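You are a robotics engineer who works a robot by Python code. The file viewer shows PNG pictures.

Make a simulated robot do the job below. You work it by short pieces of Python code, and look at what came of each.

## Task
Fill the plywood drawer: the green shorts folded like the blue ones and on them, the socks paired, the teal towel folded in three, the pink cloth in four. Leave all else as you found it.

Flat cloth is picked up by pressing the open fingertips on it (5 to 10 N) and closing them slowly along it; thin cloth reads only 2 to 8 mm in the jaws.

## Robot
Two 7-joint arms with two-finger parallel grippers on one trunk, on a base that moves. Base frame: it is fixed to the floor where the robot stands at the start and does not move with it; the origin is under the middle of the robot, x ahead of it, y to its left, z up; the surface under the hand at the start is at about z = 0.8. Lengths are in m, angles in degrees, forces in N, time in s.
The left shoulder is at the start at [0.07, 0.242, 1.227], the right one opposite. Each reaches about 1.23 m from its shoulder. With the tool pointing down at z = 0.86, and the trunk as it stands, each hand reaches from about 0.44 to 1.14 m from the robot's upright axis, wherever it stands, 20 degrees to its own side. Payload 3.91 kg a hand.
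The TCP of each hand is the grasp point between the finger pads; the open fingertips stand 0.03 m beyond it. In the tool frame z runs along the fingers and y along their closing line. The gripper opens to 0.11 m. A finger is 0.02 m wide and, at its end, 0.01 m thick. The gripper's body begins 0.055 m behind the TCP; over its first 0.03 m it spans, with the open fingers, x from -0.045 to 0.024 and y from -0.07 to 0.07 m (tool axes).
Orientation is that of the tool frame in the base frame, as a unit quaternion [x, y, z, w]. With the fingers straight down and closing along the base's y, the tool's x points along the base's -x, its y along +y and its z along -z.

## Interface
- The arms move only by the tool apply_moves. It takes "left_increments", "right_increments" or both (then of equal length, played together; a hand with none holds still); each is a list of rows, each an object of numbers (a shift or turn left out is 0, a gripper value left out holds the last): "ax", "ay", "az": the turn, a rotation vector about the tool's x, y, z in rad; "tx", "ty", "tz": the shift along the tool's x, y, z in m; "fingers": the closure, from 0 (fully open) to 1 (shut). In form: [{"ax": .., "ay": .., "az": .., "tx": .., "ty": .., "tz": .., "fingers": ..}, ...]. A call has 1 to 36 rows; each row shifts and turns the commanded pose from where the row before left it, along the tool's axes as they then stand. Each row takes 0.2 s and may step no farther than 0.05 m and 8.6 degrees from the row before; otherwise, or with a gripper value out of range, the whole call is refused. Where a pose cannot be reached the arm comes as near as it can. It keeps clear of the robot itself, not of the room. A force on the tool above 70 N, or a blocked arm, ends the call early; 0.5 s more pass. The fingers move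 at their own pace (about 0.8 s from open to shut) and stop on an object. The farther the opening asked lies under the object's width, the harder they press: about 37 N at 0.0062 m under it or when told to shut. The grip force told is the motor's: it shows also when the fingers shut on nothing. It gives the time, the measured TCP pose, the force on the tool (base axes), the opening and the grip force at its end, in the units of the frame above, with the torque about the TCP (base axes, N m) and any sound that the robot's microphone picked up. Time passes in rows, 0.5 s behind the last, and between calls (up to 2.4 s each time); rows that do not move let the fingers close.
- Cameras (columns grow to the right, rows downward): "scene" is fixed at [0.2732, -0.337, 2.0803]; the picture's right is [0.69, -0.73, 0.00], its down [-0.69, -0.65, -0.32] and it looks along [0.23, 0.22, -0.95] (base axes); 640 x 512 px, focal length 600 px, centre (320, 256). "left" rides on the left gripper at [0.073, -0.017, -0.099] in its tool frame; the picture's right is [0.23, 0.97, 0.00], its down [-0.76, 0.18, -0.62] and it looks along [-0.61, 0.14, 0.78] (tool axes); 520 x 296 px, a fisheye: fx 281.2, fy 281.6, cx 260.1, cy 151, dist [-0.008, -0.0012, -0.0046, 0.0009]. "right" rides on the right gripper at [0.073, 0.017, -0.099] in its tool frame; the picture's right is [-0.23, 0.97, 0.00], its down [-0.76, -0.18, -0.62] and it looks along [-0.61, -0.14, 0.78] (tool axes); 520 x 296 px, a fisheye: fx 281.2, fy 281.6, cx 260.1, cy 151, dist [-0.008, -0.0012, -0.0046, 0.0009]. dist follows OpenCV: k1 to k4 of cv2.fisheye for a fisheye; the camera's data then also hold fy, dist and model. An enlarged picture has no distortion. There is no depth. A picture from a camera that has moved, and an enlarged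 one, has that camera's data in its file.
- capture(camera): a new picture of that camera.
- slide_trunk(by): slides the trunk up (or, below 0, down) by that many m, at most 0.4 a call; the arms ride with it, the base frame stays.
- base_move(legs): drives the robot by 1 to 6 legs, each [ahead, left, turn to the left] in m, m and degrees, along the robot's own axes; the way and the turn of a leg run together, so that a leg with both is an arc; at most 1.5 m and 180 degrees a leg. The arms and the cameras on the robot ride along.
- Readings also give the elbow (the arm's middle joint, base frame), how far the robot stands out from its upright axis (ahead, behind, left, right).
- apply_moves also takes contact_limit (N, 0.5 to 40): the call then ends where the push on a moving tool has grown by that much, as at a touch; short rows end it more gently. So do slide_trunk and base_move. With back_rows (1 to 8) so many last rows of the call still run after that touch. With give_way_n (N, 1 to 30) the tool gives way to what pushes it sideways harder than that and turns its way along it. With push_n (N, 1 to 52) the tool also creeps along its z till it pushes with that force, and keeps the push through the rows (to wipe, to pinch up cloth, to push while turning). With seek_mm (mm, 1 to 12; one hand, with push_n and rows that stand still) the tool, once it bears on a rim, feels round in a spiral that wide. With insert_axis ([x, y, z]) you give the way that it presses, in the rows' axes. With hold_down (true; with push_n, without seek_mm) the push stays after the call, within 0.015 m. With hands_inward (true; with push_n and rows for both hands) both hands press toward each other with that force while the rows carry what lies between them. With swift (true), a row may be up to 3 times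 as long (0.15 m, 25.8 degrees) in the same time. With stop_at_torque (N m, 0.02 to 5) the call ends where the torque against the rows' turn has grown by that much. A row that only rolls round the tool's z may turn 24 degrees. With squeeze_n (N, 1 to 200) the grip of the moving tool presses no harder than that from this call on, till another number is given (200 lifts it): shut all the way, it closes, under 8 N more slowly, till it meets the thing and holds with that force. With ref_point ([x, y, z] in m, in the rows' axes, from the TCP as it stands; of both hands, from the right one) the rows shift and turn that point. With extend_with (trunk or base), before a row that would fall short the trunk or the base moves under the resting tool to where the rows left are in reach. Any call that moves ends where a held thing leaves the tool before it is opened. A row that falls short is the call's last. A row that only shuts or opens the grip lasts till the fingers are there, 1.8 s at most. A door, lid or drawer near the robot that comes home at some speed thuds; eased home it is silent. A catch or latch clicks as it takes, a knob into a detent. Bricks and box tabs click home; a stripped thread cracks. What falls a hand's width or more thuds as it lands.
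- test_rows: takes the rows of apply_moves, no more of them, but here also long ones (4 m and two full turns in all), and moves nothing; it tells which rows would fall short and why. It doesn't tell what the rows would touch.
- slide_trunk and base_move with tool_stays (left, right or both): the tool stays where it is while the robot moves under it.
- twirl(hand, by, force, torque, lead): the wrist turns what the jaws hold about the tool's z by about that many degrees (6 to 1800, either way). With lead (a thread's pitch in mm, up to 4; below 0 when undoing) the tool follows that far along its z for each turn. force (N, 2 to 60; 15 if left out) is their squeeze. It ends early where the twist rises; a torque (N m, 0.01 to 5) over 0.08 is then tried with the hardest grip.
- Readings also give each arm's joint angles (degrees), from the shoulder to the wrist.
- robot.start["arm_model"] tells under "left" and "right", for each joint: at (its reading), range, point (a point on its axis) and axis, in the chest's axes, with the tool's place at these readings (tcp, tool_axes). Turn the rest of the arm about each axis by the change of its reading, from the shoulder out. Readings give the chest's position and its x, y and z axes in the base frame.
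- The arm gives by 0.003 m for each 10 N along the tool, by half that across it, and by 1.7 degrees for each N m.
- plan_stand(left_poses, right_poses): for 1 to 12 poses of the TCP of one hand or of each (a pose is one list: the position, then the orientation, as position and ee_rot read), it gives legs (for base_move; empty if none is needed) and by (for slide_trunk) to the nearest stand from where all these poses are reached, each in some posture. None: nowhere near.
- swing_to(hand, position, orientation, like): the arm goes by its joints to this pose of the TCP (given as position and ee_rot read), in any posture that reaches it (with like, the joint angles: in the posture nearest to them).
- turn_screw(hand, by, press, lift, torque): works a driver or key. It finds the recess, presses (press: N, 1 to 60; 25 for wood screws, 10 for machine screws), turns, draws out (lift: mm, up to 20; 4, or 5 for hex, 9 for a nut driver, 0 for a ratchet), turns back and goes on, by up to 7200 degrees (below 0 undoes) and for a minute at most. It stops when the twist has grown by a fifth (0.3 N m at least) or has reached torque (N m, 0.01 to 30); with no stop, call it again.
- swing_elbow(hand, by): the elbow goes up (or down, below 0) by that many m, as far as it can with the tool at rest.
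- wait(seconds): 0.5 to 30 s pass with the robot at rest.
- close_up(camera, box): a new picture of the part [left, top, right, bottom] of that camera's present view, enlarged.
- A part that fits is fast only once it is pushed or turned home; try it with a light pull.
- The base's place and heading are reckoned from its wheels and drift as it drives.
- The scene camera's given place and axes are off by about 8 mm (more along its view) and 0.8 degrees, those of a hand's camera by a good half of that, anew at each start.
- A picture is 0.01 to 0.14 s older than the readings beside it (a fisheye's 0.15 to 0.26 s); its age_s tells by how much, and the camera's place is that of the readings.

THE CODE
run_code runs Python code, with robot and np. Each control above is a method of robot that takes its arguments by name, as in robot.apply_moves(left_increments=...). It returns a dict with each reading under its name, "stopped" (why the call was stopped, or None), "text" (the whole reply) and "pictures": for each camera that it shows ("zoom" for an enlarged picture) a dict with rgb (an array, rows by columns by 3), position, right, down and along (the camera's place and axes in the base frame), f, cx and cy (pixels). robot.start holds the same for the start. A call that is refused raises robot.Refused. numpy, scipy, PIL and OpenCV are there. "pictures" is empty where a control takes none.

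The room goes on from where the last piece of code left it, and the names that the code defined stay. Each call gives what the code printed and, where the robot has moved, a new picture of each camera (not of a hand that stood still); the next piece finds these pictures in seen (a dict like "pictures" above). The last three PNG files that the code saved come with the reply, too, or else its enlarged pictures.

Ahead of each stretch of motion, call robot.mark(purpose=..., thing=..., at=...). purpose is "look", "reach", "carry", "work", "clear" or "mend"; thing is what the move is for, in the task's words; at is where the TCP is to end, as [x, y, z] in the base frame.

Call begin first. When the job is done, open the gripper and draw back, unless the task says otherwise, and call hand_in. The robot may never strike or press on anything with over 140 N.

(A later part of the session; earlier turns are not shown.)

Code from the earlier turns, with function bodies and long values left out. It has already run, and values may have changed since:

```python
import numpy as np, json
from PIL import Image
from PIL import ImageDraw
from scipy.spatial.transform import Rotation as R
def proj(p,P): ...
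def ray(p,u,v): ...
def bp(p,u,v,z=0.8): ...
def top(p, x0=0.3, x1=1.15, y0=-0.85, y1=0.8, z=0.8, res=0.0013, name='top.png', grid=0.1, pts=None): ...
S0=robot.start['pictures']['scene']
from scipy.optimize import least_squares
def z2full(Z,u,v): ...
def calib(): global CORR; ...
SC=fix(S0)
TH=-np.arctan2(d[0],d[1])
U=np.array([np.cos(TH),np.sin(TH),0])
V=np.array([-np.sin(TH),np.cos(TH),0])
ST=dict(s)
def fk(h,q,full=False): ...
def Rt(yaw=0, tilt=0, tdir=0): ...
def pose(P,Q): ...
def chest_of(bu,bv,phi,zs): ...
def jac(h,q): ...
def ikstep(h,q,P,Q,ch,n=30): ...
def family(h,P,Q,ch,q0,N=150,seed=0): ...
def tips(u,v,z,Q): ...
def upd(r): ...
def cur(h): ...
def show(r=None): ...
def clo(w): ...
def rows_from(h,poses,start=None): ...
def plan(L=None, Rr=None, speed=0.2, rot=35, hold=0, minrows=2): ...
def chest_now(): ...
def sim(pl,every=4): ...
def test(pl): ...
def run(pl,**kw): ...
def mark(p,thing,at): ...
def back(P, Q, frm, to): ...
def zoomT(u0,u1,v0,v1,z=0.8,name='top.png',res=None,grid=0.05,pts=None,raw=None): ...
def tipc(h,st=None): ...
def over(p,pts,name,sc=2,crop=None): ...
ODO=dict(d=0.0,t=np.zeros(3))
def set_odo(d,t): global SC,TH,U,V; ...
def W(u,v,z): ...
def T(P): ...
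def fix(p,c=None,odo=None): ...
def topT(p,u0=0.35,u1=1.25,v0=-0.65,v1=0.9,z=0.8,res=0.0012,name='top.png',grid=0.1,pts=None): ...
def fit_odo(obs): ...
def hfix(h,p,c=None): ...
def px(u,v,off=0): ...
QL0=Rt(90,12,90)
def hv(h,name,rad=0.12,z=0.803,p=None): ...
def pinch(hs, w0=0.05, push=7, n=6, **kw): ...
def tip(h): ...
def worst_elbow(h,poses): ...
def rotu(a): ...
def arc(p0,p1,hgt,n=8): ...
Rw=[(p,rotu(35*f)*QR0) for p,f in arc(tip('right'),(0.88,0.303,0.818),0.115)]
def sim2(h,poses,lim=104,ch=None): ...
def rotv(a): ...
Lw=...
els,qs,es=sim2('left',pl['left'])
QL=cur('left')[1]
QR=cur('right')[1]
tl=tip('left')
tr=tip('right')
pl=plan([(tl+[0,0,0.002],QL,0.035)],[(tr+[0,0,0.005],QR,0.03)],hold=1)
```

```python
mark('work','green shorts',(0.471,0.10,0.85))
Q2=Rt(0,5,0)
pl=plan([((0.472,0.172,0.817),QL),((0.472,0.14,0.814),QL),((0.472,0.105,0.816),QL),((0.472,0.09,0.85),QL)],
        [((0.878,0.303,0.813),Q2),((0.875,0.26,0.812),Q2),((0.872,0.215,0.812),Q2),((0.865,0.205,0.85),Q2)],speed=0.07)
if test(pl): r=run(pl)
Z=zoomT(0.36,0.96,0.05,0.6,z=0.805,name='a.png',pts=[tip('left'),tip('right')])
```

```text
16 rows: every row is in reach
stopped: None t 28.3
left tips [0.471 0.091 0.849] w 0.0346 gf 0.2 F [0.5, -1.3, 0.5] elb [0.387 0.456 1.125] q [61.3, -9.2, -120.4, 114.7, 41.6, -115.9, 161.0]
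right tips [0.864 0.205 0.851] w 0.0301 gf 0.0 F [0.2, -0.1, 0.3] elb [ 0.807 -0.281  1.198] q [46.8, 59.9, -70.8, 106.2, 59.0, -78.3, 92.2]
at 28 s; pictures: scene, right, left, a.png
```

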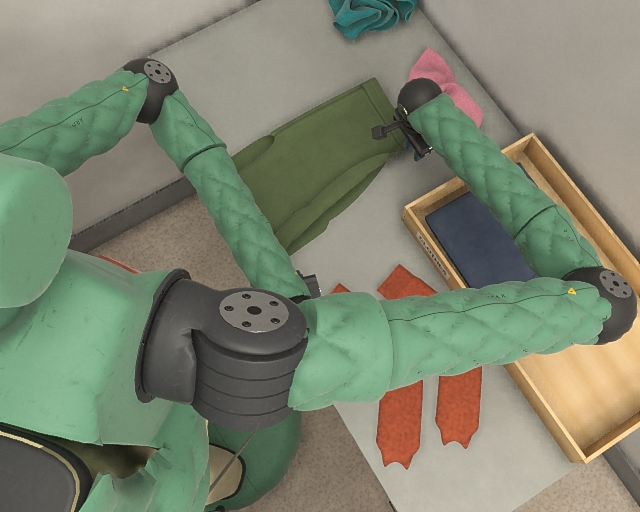

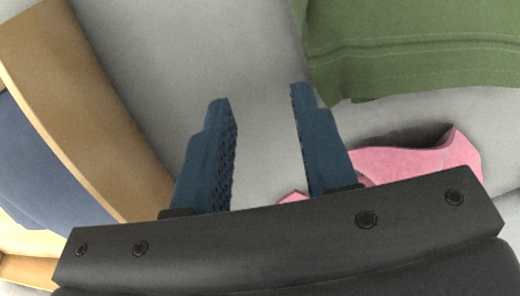

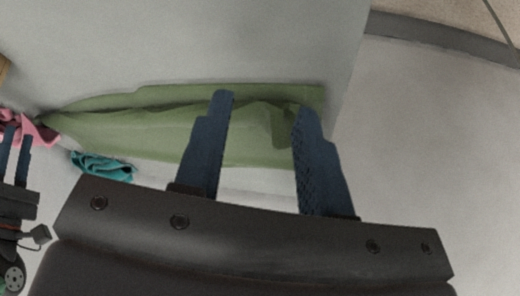

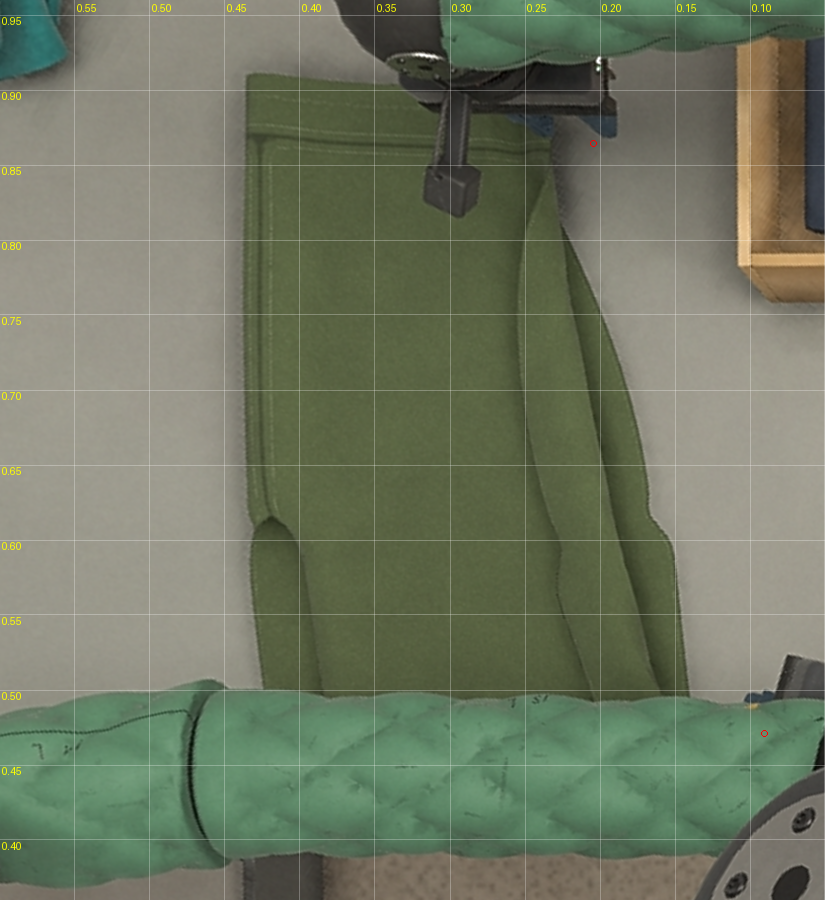

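```python
Q90=Rt(90)
mark('reach','green shorts',(0.62,0.46,0.90))
pl=plan([((0.52,0.25,0.88),Rt(80,15,90),0.07),((0.62,0.46,0.88),Q90,0.07)],[((0.80,0.21,0.88),Rt(35),0.11),((0.62,0.24,0.86),Q90,0.11)],speed=0.2,rot=40)
els,qs,es=sim2('left',pl['left'],112); print(els[:,1].max(),es.max(),qs[-1])
print(min(np.linalg.norm(a[0]-b[0]) for a,b in zip(pl['left'],pl['right'])))
def base_now():
    x,y,hd=ST['robot x, y, heading']; b=T([x,y,0]); return b[0],b[1],hd-np.degrees(TH)
def base_to(bu,bv,phi,**kw):
    u,v,p=base_now(); d=R.from_euler('z',-np.radians((p+phi)/2)).apply([bu-u,bv-v,0]); a=np.radians(phi-p)
    if abs(a)>1e-3: d=d*(a/2)/np.sin(a/2)
    r=upd(robot.base_move(legs=[[float(d[0]),float(d[1]),float(phi-p)]],**kw)); show(r); print('base',base_now()); return r
print(base_now()); test(pl)
```

```text
0.6826641574683651 9.206545103039738e-05 [ 70.534  24.341 -97.709  97.579  70.048 -76.973 121.45 ]
0.19714396551519323
(np.float64(0.10548658681633508), np.float64(-0.004956361985369155), np.float64(45.11714533059387))
13 rows: every row is in reach
at 28 s; pictures: scene
```

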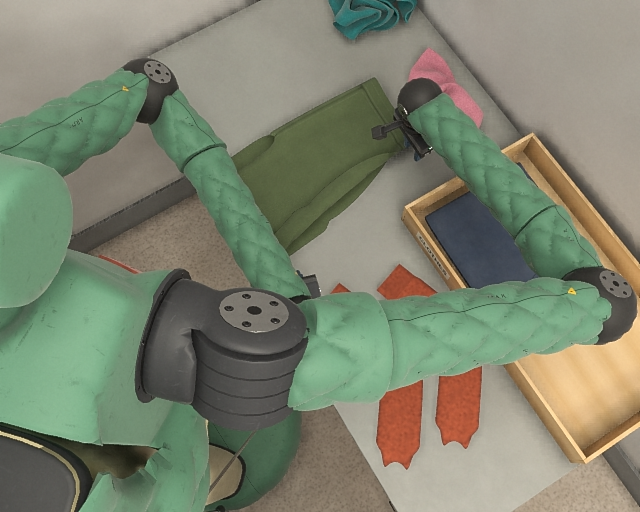

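```python
r=run(pl)
if not r['stopped'] and T(ST['left_elbow'])[1]<0.70:
    r=base_to(0.10,-0.06,0,tool_stays='both')
```

```text
stopped: None t 31.4
left tips [0.62  0.461 0.882] w 0.0697 gf 0.1 F [-0.2, -0.4, 0.3] elb [0.179 0.687 1.213] q [69.2, 24.7, -95.5, 99.3, 68.1, -78.9, 122.1]
right tips [0.62 0.24 0.86] w 0.1098 gf 0.1 F [0.4, -0.3, -0.1] elb [ 0.814 -0.216  1.175] q [50.9, 52.9, -84.5, 124.2, 55.3, -81.7, 27.8]
stopped: None t 38.4
left tips [0.612 0.469 0.881] w 0.0697 gf 0.1 F [0.0, -0.2, 0.1] elb [0.244 0.719 1.346] q [62.0, 83.3, -95.4, 119.1, 68.6, -62.9, 131.0]
right tips [0.614 0.249 0.861] w 0.1098 gf 0.0 F [-0.4, -0.1, 0.1] elb [ 0.632 -0.257  1.109] q [58.2, 0.1, -93.2, 94.7, 57.6, -89.5, 5.5]
base (np.float64(0.09804235759920546), np.float64(-0.060129484530344196), np.float64(0.7171453305938691))
at 38 s; pictures: scene, right, left
```

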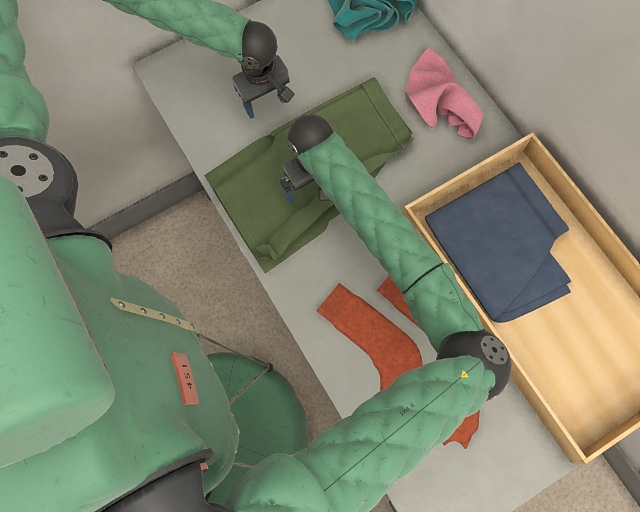

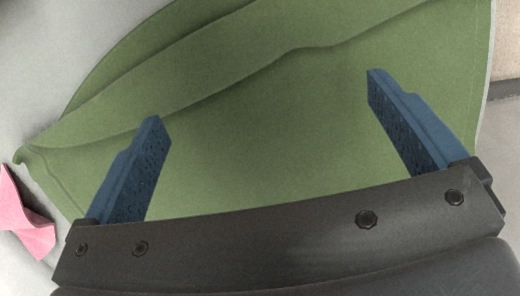

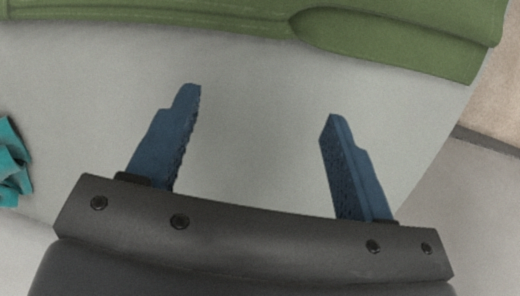

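```python
def tipzoom(h,name,half=40):
    c=proj(SC,tipc(h)).mean(0); box=[int(c[0]-half*1.25),int(c[1]-half),int(c[0]+half*1.25),int(c[1]+half)]
    box=[max(0,box[0]),max(0,box[1]),min(640,box[2]),min(512,box[3])]
    Z=fix(robot.close_up(camera='scene',box=box)['pictures']['zoom']); im=Image.fromarray(Z['rgb']); d=ImageDraw.Draw(im)
    for i,(u,v) in enumerate(proj(Z,tipc(h))): d.ellipse([u-1.5,v-1.5,u+1.5,v+1.5],fill=(255,0,0)); d.text((u+3,v),str(i),fill=(255,255,0))
    im.save(name); print(h,proj(Z,tipc(h)).round(0).tolist()); return Z
ZL=tipzoom('left','a.png'); ZR=tipzoom('right','b.png')
```

```text
left [[251.0, 325.0], [224.0, 283.0], [227.0, 338.0], [199.0, 296.0], [420.0, 234.0], [392.0, 193.0], [444.0, 222.0], [416.0, 180.0]]
right [[204.0, 356.0], [174.0, 311.0], [179.0, 371.0], [149.0, 325.0], [473.0, 202.0], [442.0, 158.0], [497.0, 188.0], [467.0, 145.0]]
at 38 s; pictures: a.png, b.png
```

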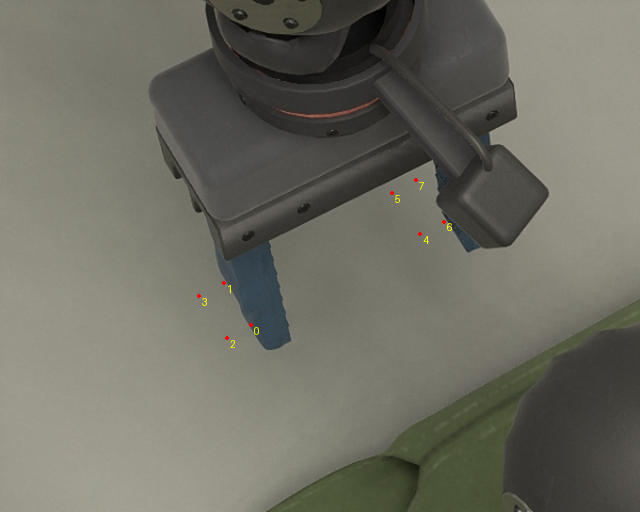

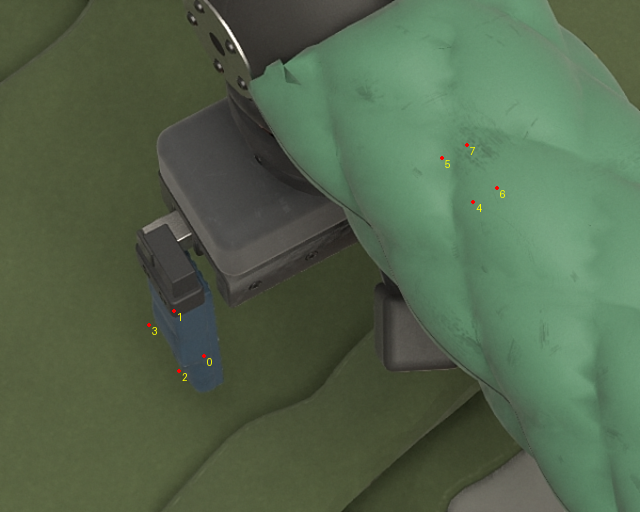

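```python
def fit_odo(obs,sd=0.025,st=0.006):
    # prior: the drift is mostly a turn about the base
    x,y,_=ST['robot x, y, heading']; b=np.array([x,y,0.]); d0,t0=ODO['d'],ODO['t'].copy()
    def mk(x): Rz=R.from_euler('z',x[0]); return d0+x[0],Rz.apply(t0-b)+b+[x[1],x[2],0]
    def f(x):
        q=fix(S0,odo=mk(x))
        return np.concatenate([(proj(q,P)-uv)/sg for P,uv,sg in obs]+[[x[0]/sd,x[1]/st,x[2]/st]])
    o=least_squares(f,np.zeros(3)); print('odo change',np.degrees(o.x[0]),o.x[1:],o.fun); set_odo(*mk(o.x)); print(np.degrees(ODO['d']),ODO['t'])
fit_odo([(tipc('left')[0],z2full(ZL,290,341),0.5),(tipc('left')[4],z2full(ZL,467,252),0.5),(tipc('right')[0],z2full(ZR,223,382),0.5)])
show()
Z=zoomT(0.36,0.96,0.05,0.6,z=0.807,name='a.png',pts=[tip('left'),tip('right')])
hv('left','b.png',0.25,0.807);hv('right','c.png',0.25,0.807)
```

```text
odo change 1.906119713775888 [ 0.007 -0.005] [ 0.354 -0.366 -1.136  0.623  1.01  -0.257  1.331  1.104 -0.901]
0.17359208886081412 [-0.002  0.001  0.   ]
left tips [0.621 0.456 0.881] w 0.0697 gf 0.1 F [0.0, -0.2, 0.1] elb [0.262 0.717 1.346] q [62.0, 83.3, -95.4, 119.1, 68.6, -62.9, 131.0]
right tips [0.617 0.235 0.861] w 0.1098 gf 0.0 F [-0.4, -0.1, 0.1] elb [ 0.617 -0.271  1.109] q [58.2, 0.1, -93.2, 94.7, 57.6, -89.5, 5.5]
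at 38 s; pictures: a.png, b.png, c.png
```

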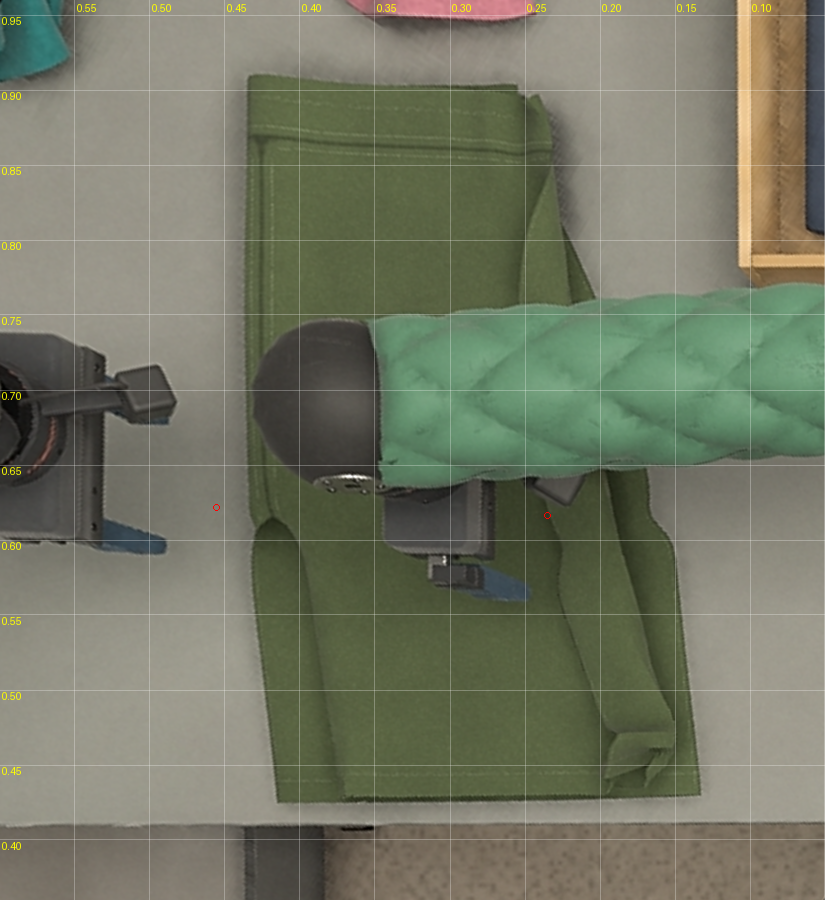

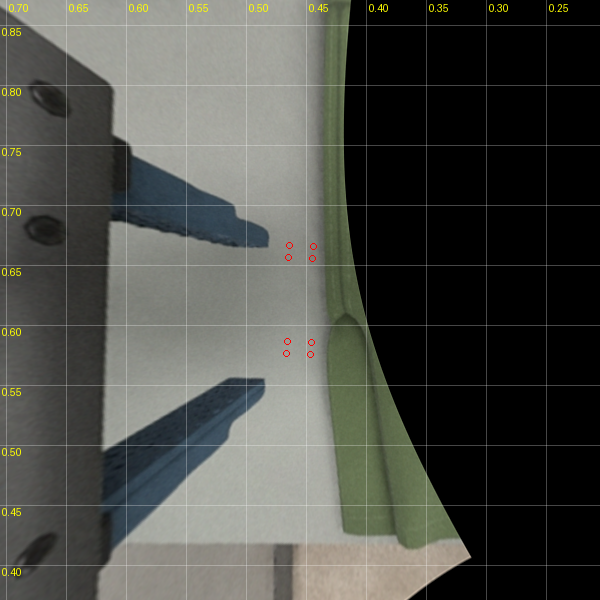

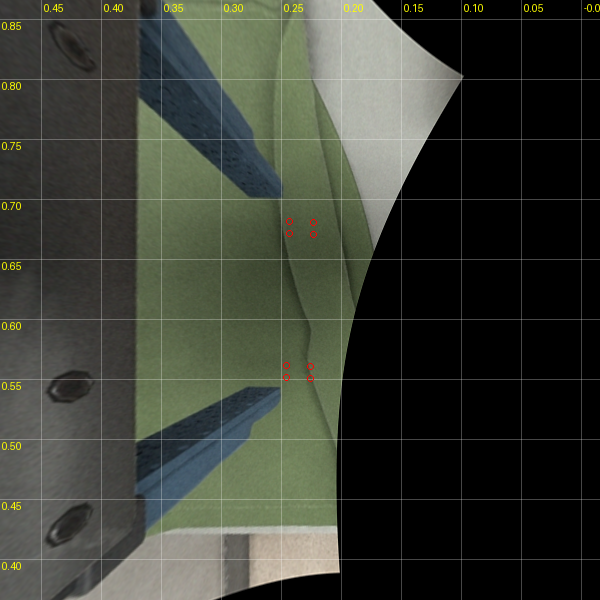

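```python
mark('mend','green shorts',(0.535,0.09,0.84))
pl=plan(None,[((0.545,0.262,0.83),Q90),((0.535,0.252,0.8105),Q90),((0.535,0.21,0.810),Q90),((0.533,0.14,0.810),Q90),((0.532,0.095,0.810),Q90),((0.55,0.085,0.85),Q90)],speed=0.08)
if test(pl): r=run(pl)
Z=zoomT(0.36,0.96,0.05,0.6,z=0.807,name='a.png',pts=[tip('left'),tip('right')])
```

```text
21 rows: every row is in reach
stopped: None t 43.6
left tips [0.621 0.455 0.881] w 0.0697 gf 0.2 F [-0.1, -0.1, 0.2] elb [0.262 0.717 1.346] q [62.0, 83.3, -95.4, 118.9, 68.7, -62.7, 130.8]
right tips [0.55  0.084 0.849] w 0.1098 gf 0.1 F [-0.5, -0.2, -0.2] elb [ 0.595 -0.419  1.099] q [56.5, 15.8, -96.9, 114.3, 53.4, -89.2, 11.6]
at 44 s; pictures: scene, right, a.png
```

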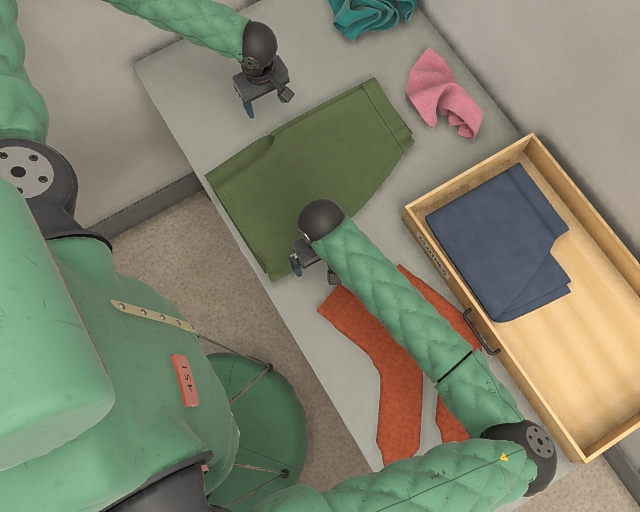

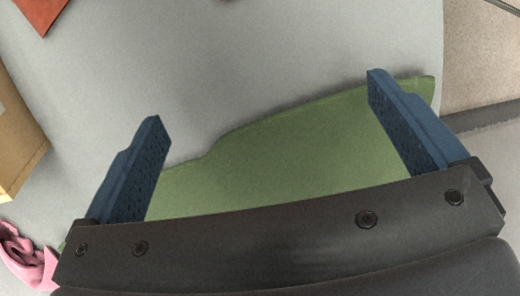

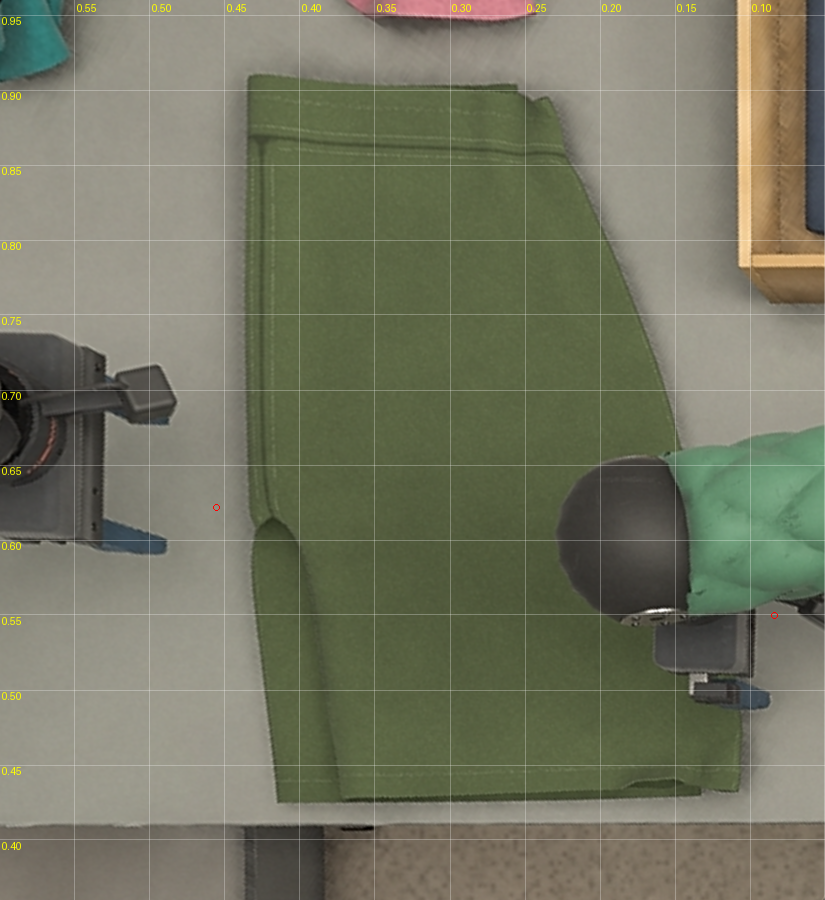

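```python
mark('reach','green shorts',(0.622,0.395,0.837))
pl=plan([((0.622,0.42,0.865),Q90,0.064),((0.622,0.397,0.84),Q90,0.064),((0.622,0.395,0.818),Q90,0.064)],[((0.595,0.14,0.862),Q90,0.064),((0.62,0.188,0.84),Q90,0.064),((0.622,0.193,0.818),Q90,0.064)],speed=0.12)
def press(hs,push=7,n=4):
    r=upd(robot.apply_moves(**{h+'_increments':[{}]*n for h in hs},push_n=push)); show(r); return r
if test(pl):
    r=run(pl)
    r=press(['left','right'],8,6)
```

```text
8 rows: every row is in reach
stopped: None t 46.3
left tips [0.623 0.393 0.819] w 0.0635 gf 0.1 F [-0.1, -0.3, 0.4] elb [0.314 0.699 1.301] q [57.3, 75.7, -96.2, 117.6, 62.1, -61.0, 139.0]
right tips [0.622 0.192 0.818] w 0.0641 gf 0.0 F [-0.4, -0.4, 0.3] elb [ 0.609 -0.31   1.096] q [56.8, 4.3, -95.2, 95.6, 55.8, -86.1, 4.9]
stopped: None t 47.9
left tips [0.623 0.393 0.805] w 0.0635 gf 0.1 F [0.3, -0.6, 2.7] elb [0.319 0.696 1.294] q [56.2, 74.9, -96.4, 116.4, 61.3, -60.0, 139.2]
right tips [0.622 0.192 0.805] w 0.0641 gf 0.0 F [-0.1, 1.1, 7.8] elb [ 0.606 -0.309  1.09 ] q [56.1, 4.2, -95.7, 94.5, 55.1, -85.1, 4.4]
at 48 s; pictures: scene, right, left
```

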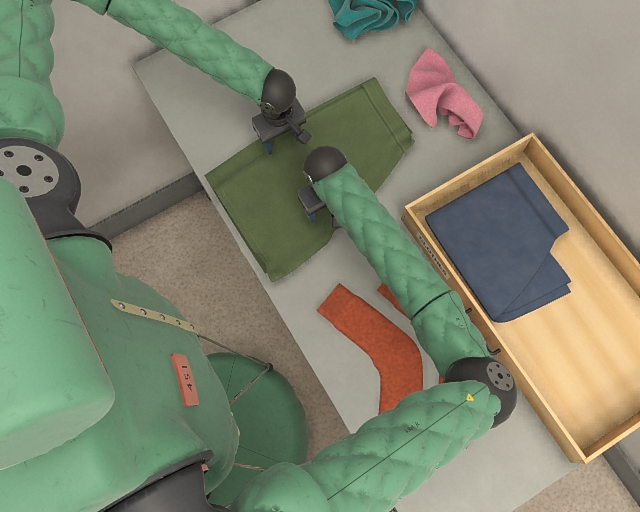

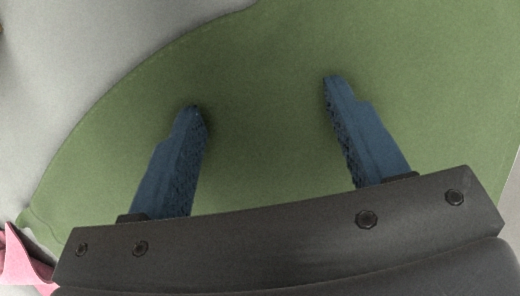

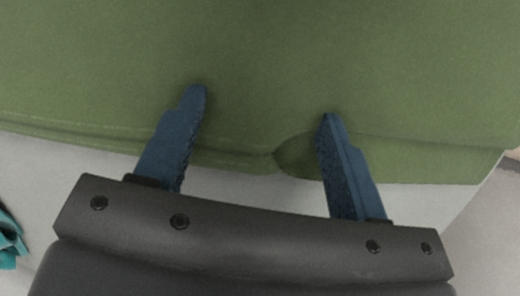

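```python
def pinch(hs,w0=0.05,push=7,n=6,pre=0,**kw):
    ws=[None]*pre+list(np.linspace(w0,0.014,n+1)[1:])+[0,0,0]; rows={}
    for h,d in hs.items():
        P,Q=cur(h); dv=d[0]*U+d[1]*V; rr=[]; pw=w0
        for w in ws:
            if w is None: rr.append({}); continue
            t=Q.inv().apply(dv*(pw-w)/w0); pw=w
            rr.append(dict(tx=float(t[0]),ty=float(t[1]),tz=float(t[2]),fingers=clo(w)))
        rows[h+'_increments']=rr
    r=upd(robot.apply_moves(**rows,push_n=push,**kw)); show(r); return r
r=pinch({'left':(0,0),'right':(0,0)},0.064,9,8,3)
Z=zoomT(0.36,0.96,0.05,0.6,z=0.807,name='a.png',pts=[tip('left'),tip('right')])
```

```text
stopped: None t 56.4
left tips [0.623 0.392 0.805] w 0.0083 gf 18.9 F [-0.9, -0.8, 8.5] elb [0.319 0.696 1.293] q [55.9, 74.8, -95.8, 116.1, 61.9, -59.9, 138.6]
right tips [0.622 0.194 0.808] w 0.0079 gf 35.3 F [1.5, 3.2, 8.8] elb [ 0.606 -0.308  1.091] q [56.2, 4.0, -95.5, 94.6, 55.1, -85.5, 4.5]
at 56 s; pictures: scene, right, left, a.png
```

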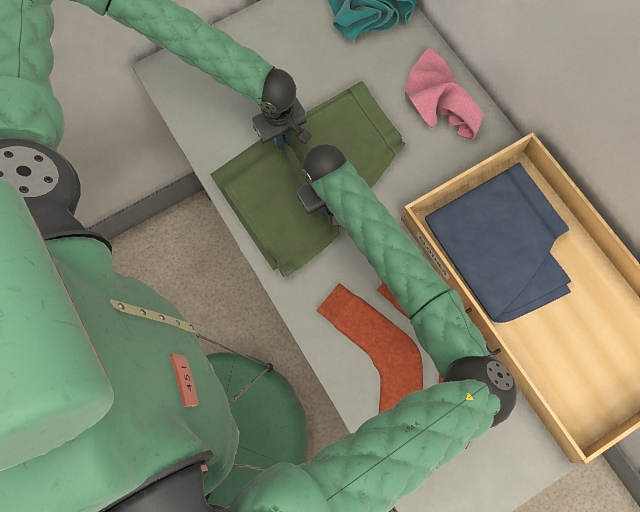

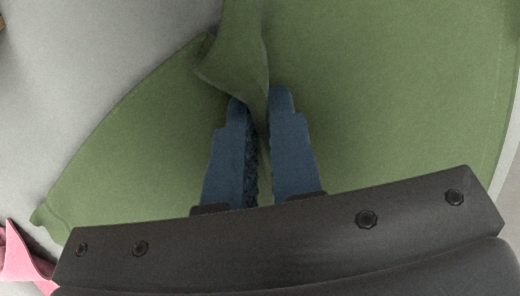

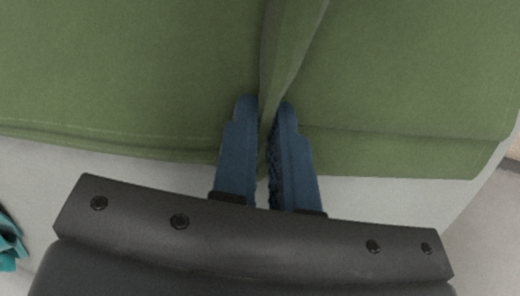

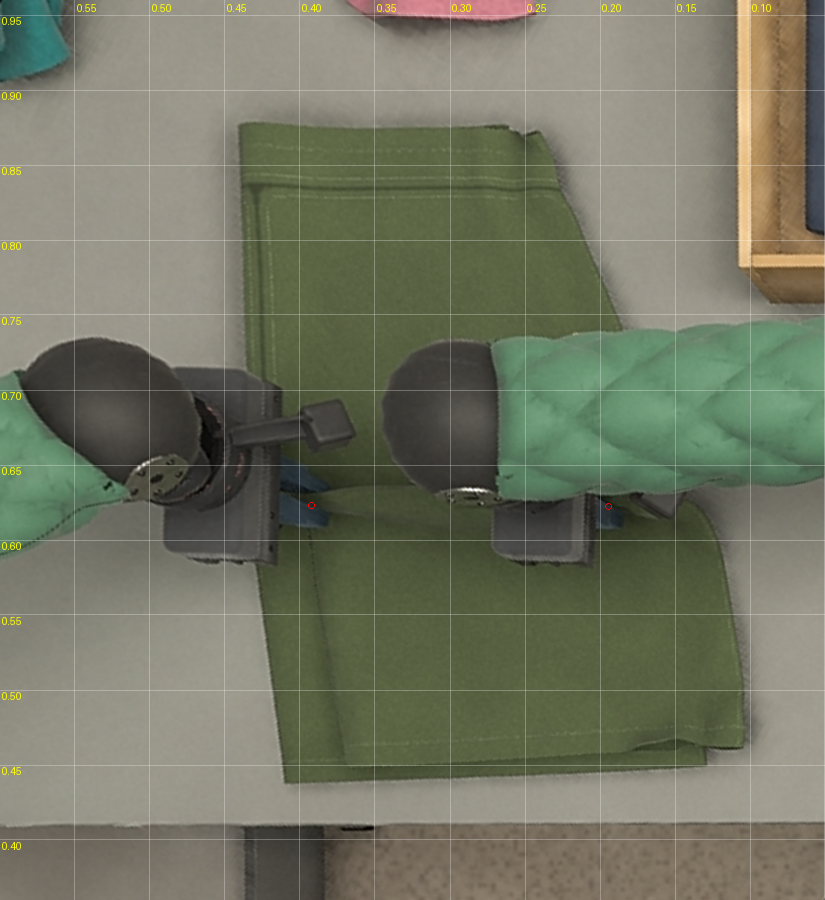

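```python
mark('carry','green shorts',(0.81,0.02,0.86))
def two(path,dv,Qs):
    return [(np.array(p),Q) for p,Q in zip(path,Qs)],[(np.array(p)+[0,dv,0],Q) for p,Q in zip(path,Qs)]
Lw,Rw=two([(0.623,0.392,0.85),(0.635,0.375,0.97)],-0.200,[Q90,Rt(90,10,0)])
pl=plan(Lw,Rw,speed=0.12); print(worst_elbow('left',pl['left']).max())
if test(pl): r=run(pl)
Z=zoomT(0.36,0.96,0.05,0.6,z=0.807,name='a.png',raw='b.png')
```

```text
0.7203980416680065
8 rows: every row is in reach
stopped: None t 58.5
left tips [0.635 0.375 0.966] w 0.0079 gf 17.6 F [-0.8, -2.0, -0.7] elb [0.266 0.716 1.348] q [61.3, 83.0, -87.3, 130.5, 61.0, -67.3, 144.5]
right tips [0.636 0.174 0.966] w 0.0065 gf 29.5 F [0.2, 1.1, -1.2] elb [ 0.65  -0.327  1.169] q [65.3, 6.0, -91.3, 108.3, 55.3, -95.9, 10.2]
at 59 s; pictures: scene, right, left, b.png, a.png
```

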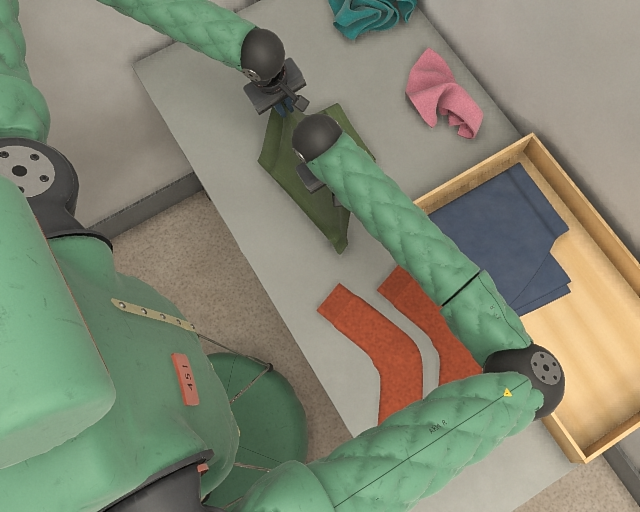

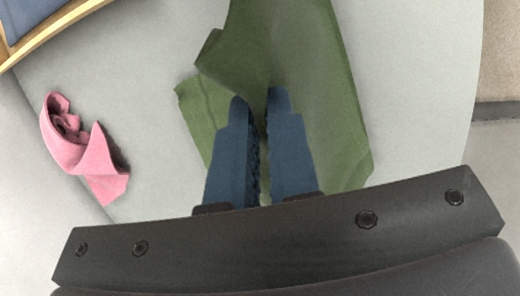

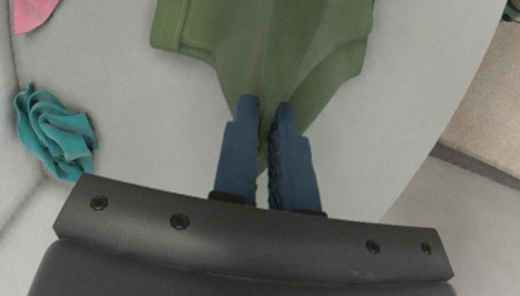

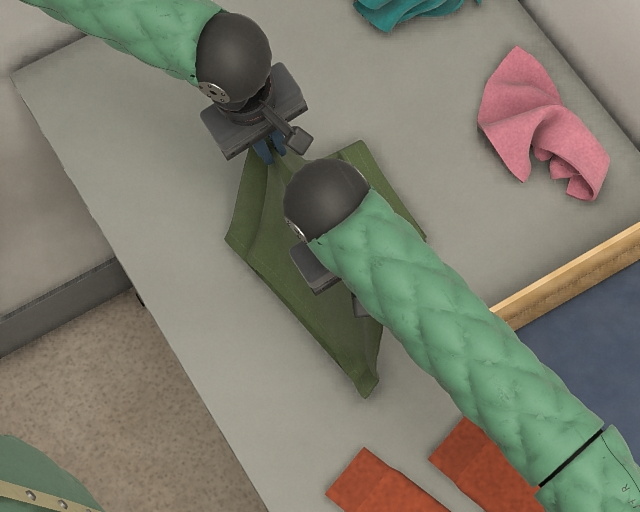

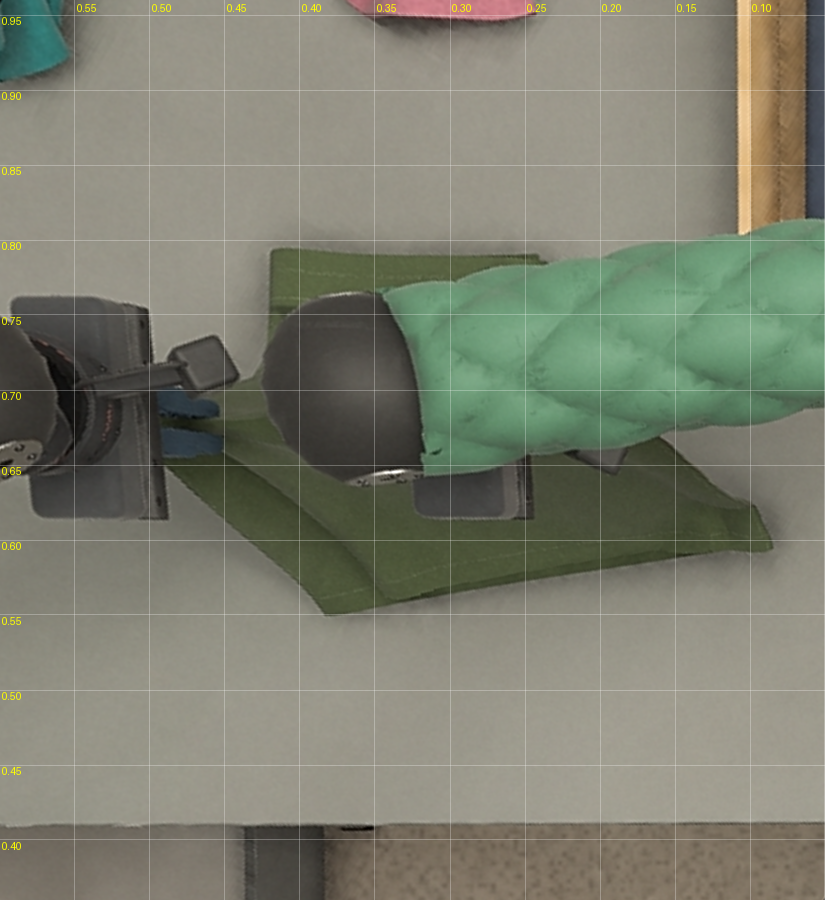

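```python
Qt=Rt(90,25,0)
Lw,Rw=two([(0.66,0.32,1.08),(0.72,0.23,1.165),(0.88,0.08,1.18),(1.04,0.025,1.16),(1.065,0.022,1.11)],-0.201,[Rt(90,18,0),Qt,Qt,Qt,Qt])
pl=plan(Lw,Rw,speed=0.16); print(worst_elbow('left',pl['left']).max())
if test(pl): r=run(pl)
Z=zoomT(0.7,1.2,-0.35,0.2,z=0.82,name='a.png',raw='b.png')
```

```text
0.7214351915520409
24 rows: every row is in reach
stopped: None t 64.7
left tips [1.064 0.021 1.11 ] w 0.0077 gf 17.1 F [-1.1, -2.2, -0.8] elb [0.648 0.418 1.31 ] q [79.2, 30.2, -81.9, 86.5, 58.9, -78.0, 148.2]
right tips [ 1.066 -0.179  1.109] w 0.0065 gf 28.8 F [0.0, 1.6, -1.2] elb [ 0.628 -0.557  1.314] q [79.8, 31.3, -82.7, 86.0, 60.7, -76.0, -35.0]
at 66 s; pictures: scene, right, left, b.png, a.png
```

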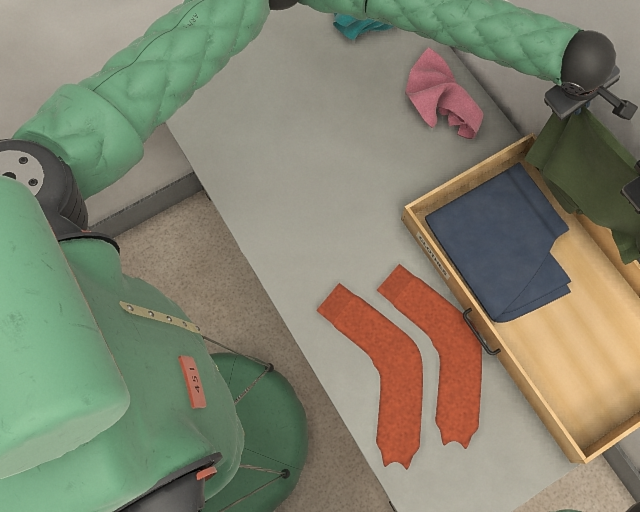

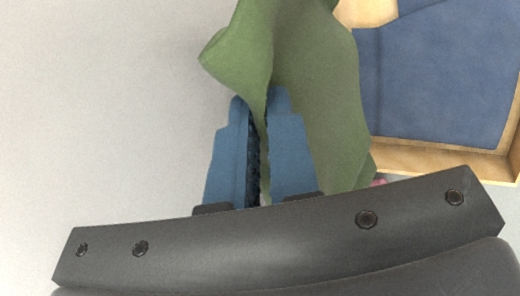

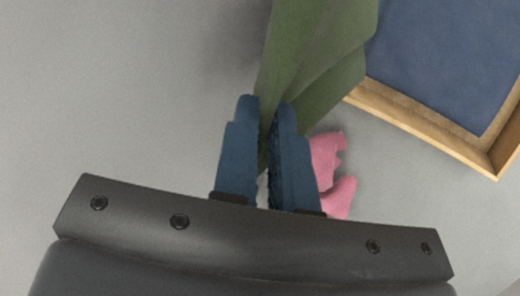

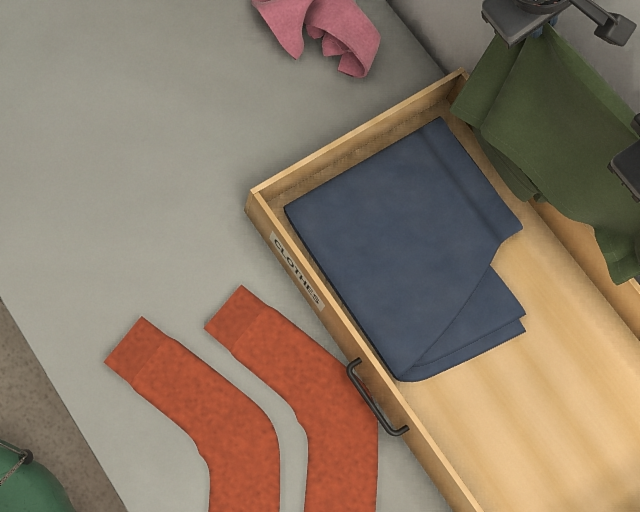

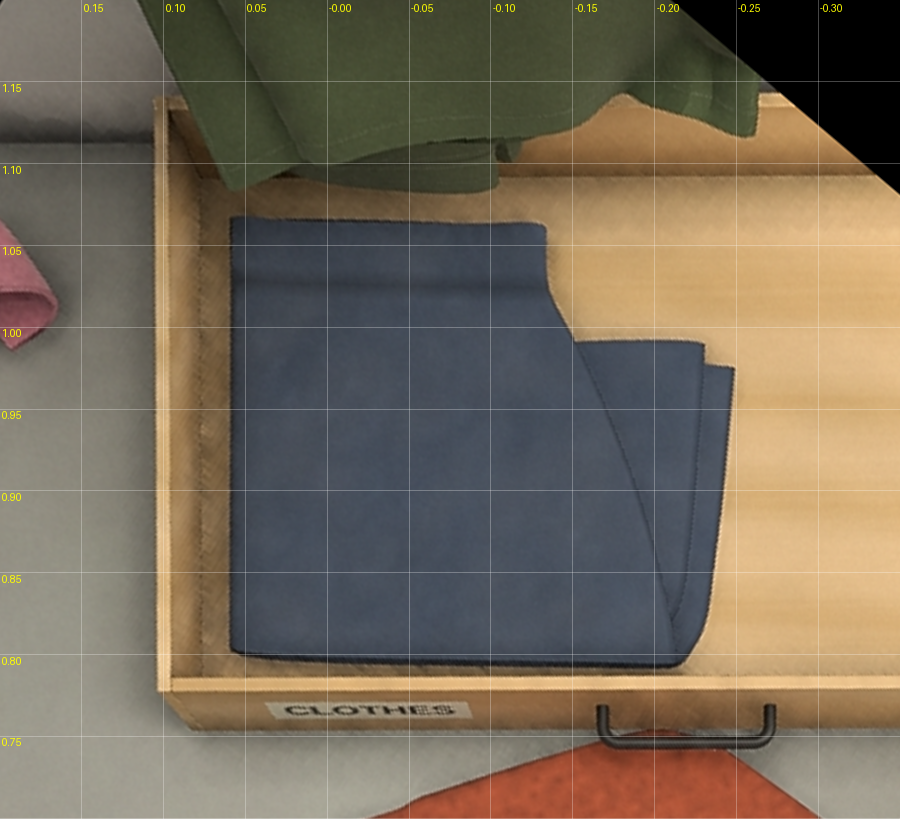

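```python
show()
mark('carry','green shorts',(0.802,0.022,0.868))
Lw,Rw=two([(1.066,0.022,1.08),(1.037,0.022,1.04),(0.995,0.022,0.985),(0.93,0.022,0.925),(0.86,0.022,0.872),(0.816,0.022,0.842)],-0.201,[Qt]*6)
pl=plan(Lw,Rw,speed=0.11)
if test(pl): r=run(pl)
Z=zoomT(0.7,1.2,-0.35,0.2,z=0.825,name='a.png',raw='b.png')
```

```text
left tips [1.064 0.021 1.11 ] w 0.0077 gf 17.1 F [-1.1, -2.2, -0.8] elb [0.648 0.418 1.31 ] q [79.2, 30.2, -81.9, 86.5, 58.9, -78.0, 148.2]
right tips [ 1.066 -0.179  1.109] w 0.0065 gf 28.8 F [0.0, 1.6, -1.2] elb [ 0.628 -0.557  1.314] q [79.8, 31.3, -82.7, 86.0, 60.7, -76.0, -35.0]
19 rows: every row is in reach
stopped: None t 70.1
left tips [0.818 0.022 0.842] w 0.0077 gf 17.3 F [-0.8, -1.2, 0.8] elb [0.483 0.466 1.057] q [41.1, 35.4, -69.3, 108.3, 26.4, -81.2, 157.7]
right tips [ 0.818 -0.177  0.842] w 0.0065 gf 29.3 F [1.4, 0.9, 0.0] elb [ 0.528 -0.626  1.173] q [59.5, 40.2, -92.3, 108.8, 34.0, -70.5, -11.0]
at 70 s; pictures: scene, right, left, b.png, a.png
```

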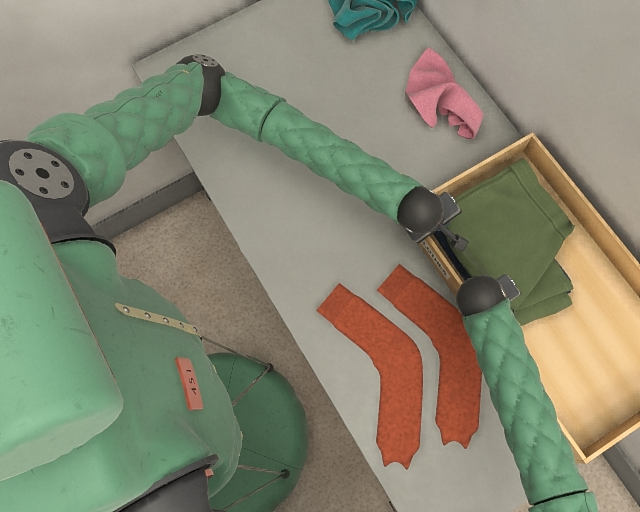

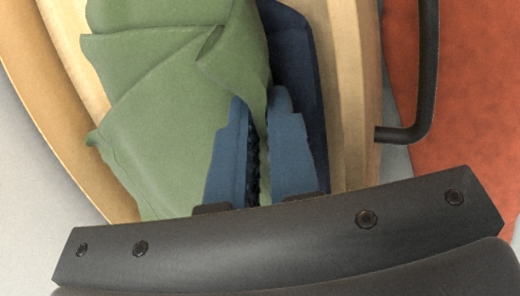

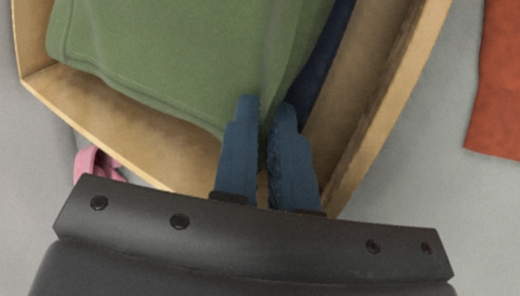

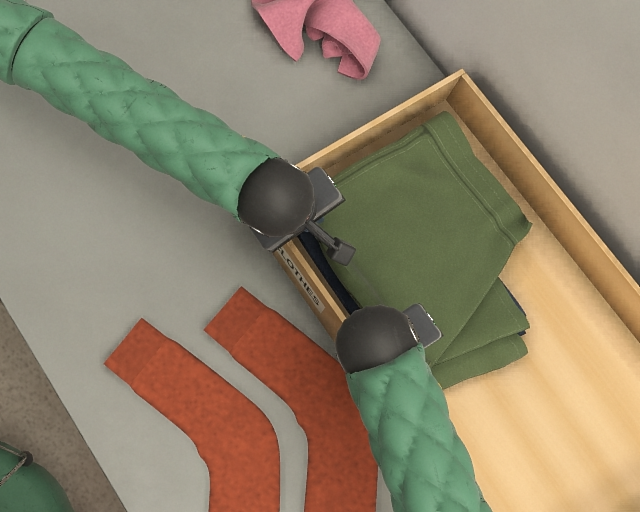

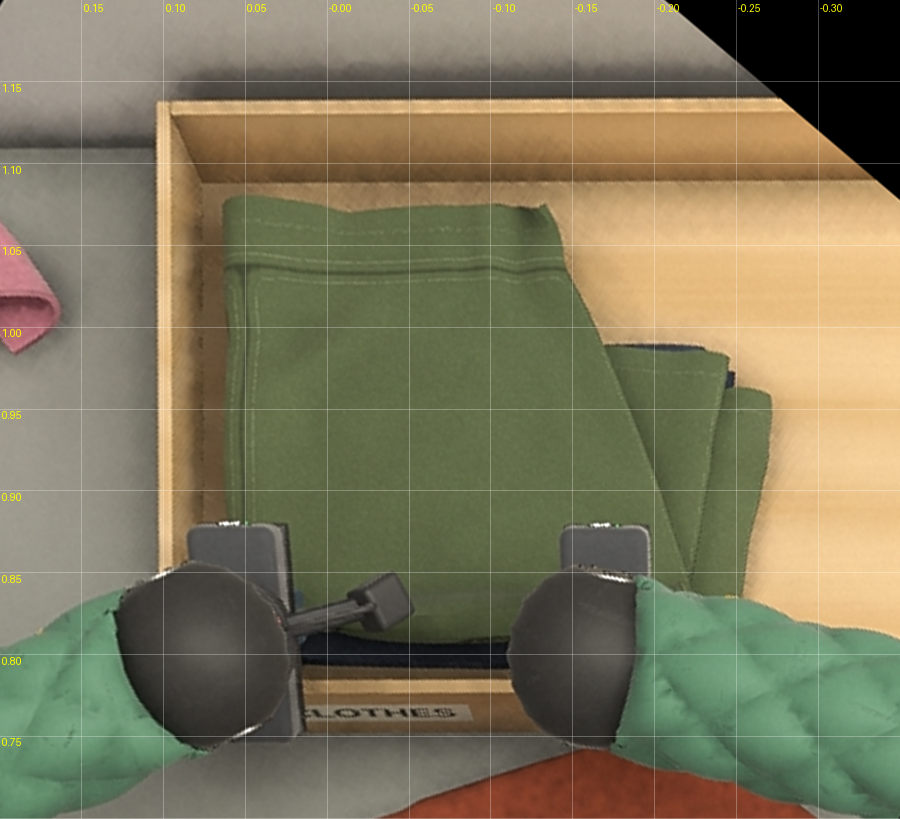

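```python
topT(SC,0.38,0.80,-0.46,0.10,z=0.803,res=0.0005,name='a.png',grid=0.05)
```

```text
at 70 s; pictures: a.png
```

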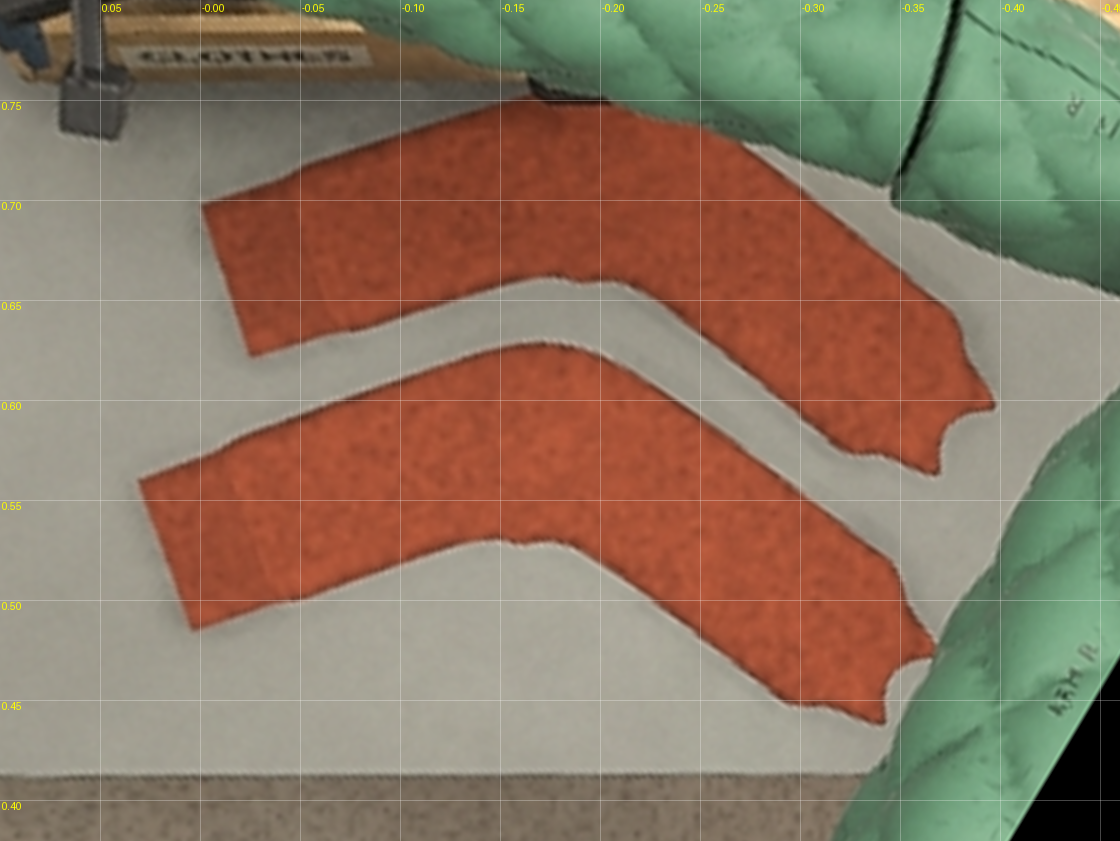

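```python
mark('clear','green shorts',(0.78,0.02,0.94))
tl=tip('left');tr=tip('right')
pl=plan([(tl+[0.003,0,0.002],Qt,0.026)],[(tr+[0.003,0,0.002],Qt,0.026)],hold=1)
QLs=Rt(17.5);QRs=Rt(-37)
r=run(pl)
mark('reach','socks',(0.669,-0.042,0.835))
pl=plan([((0.805,0.022,0.875),Qt,0.026),((0.78,0.015,0.915),Rt(80,20,0),0.042),((0.69,-0.03,0.89),Rt(35,5,0),0.042),((0.669,-0.042,0.825),QLs,0.042)],
        [((0.805,-0.177,0.875),Qt,0.026),((0.78,-0.2,0.915),Rt(70,20,0),0.042),((0.64,-0.32,0.89),Rt(-15,5,0),0.042),((0.606,-0.345,0.825),QRs,0.042)],speed=0.18,rot=40)
if test(pl): r=run(pl)
hv('left','b.png');hv('right','c.png')
Z=zoomT(0.7,1.2,-0.35,0.2,z=0.825,name='a.png')
```

```text
stopped: None t 71.5
left tips [0.82  0.022 0.844] w 0.0257 gf 0.5 F [-1.1, -0.6, -0.3] elb [0.486 0.465 1.059] q [41.4, 35.4, -69.1, 108.1, 27.2, -81.6, 157.2]
right tips [ 0.82  -0.178  0.843] w 0.0256 gf 0.0 F [-0.4, 0.1, 0.0] elb [ 0.531 -0.624  1.174] q [59.9, 39.9, -92.2, 108.2, 35.4, -70.8, -11.8]
19 rows: every row is in reach
stopped: None t 75.9
left tips [ 0.669 -0.042  0.826] w 0.0418 gf 0.2 F [0.0, 0.3, 0.6] elb [0.539 0.444 1.098] q [50.7, 33.1, -84.4, 111.9, 53.7, -86.8, 96.3]
right tips [ 0.606 -0.345  0.827] w 0.0425 gf 0.0 F [-0.4, 0.0, 0.1] elb [ 0.33  -0.753  1.154] q [34.1, 59.9, -68.6, 123.3, 52.3, -81.1, 97.2]
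at 76 s; pictures: scene, right, left, b.png, c.png, a.png
```

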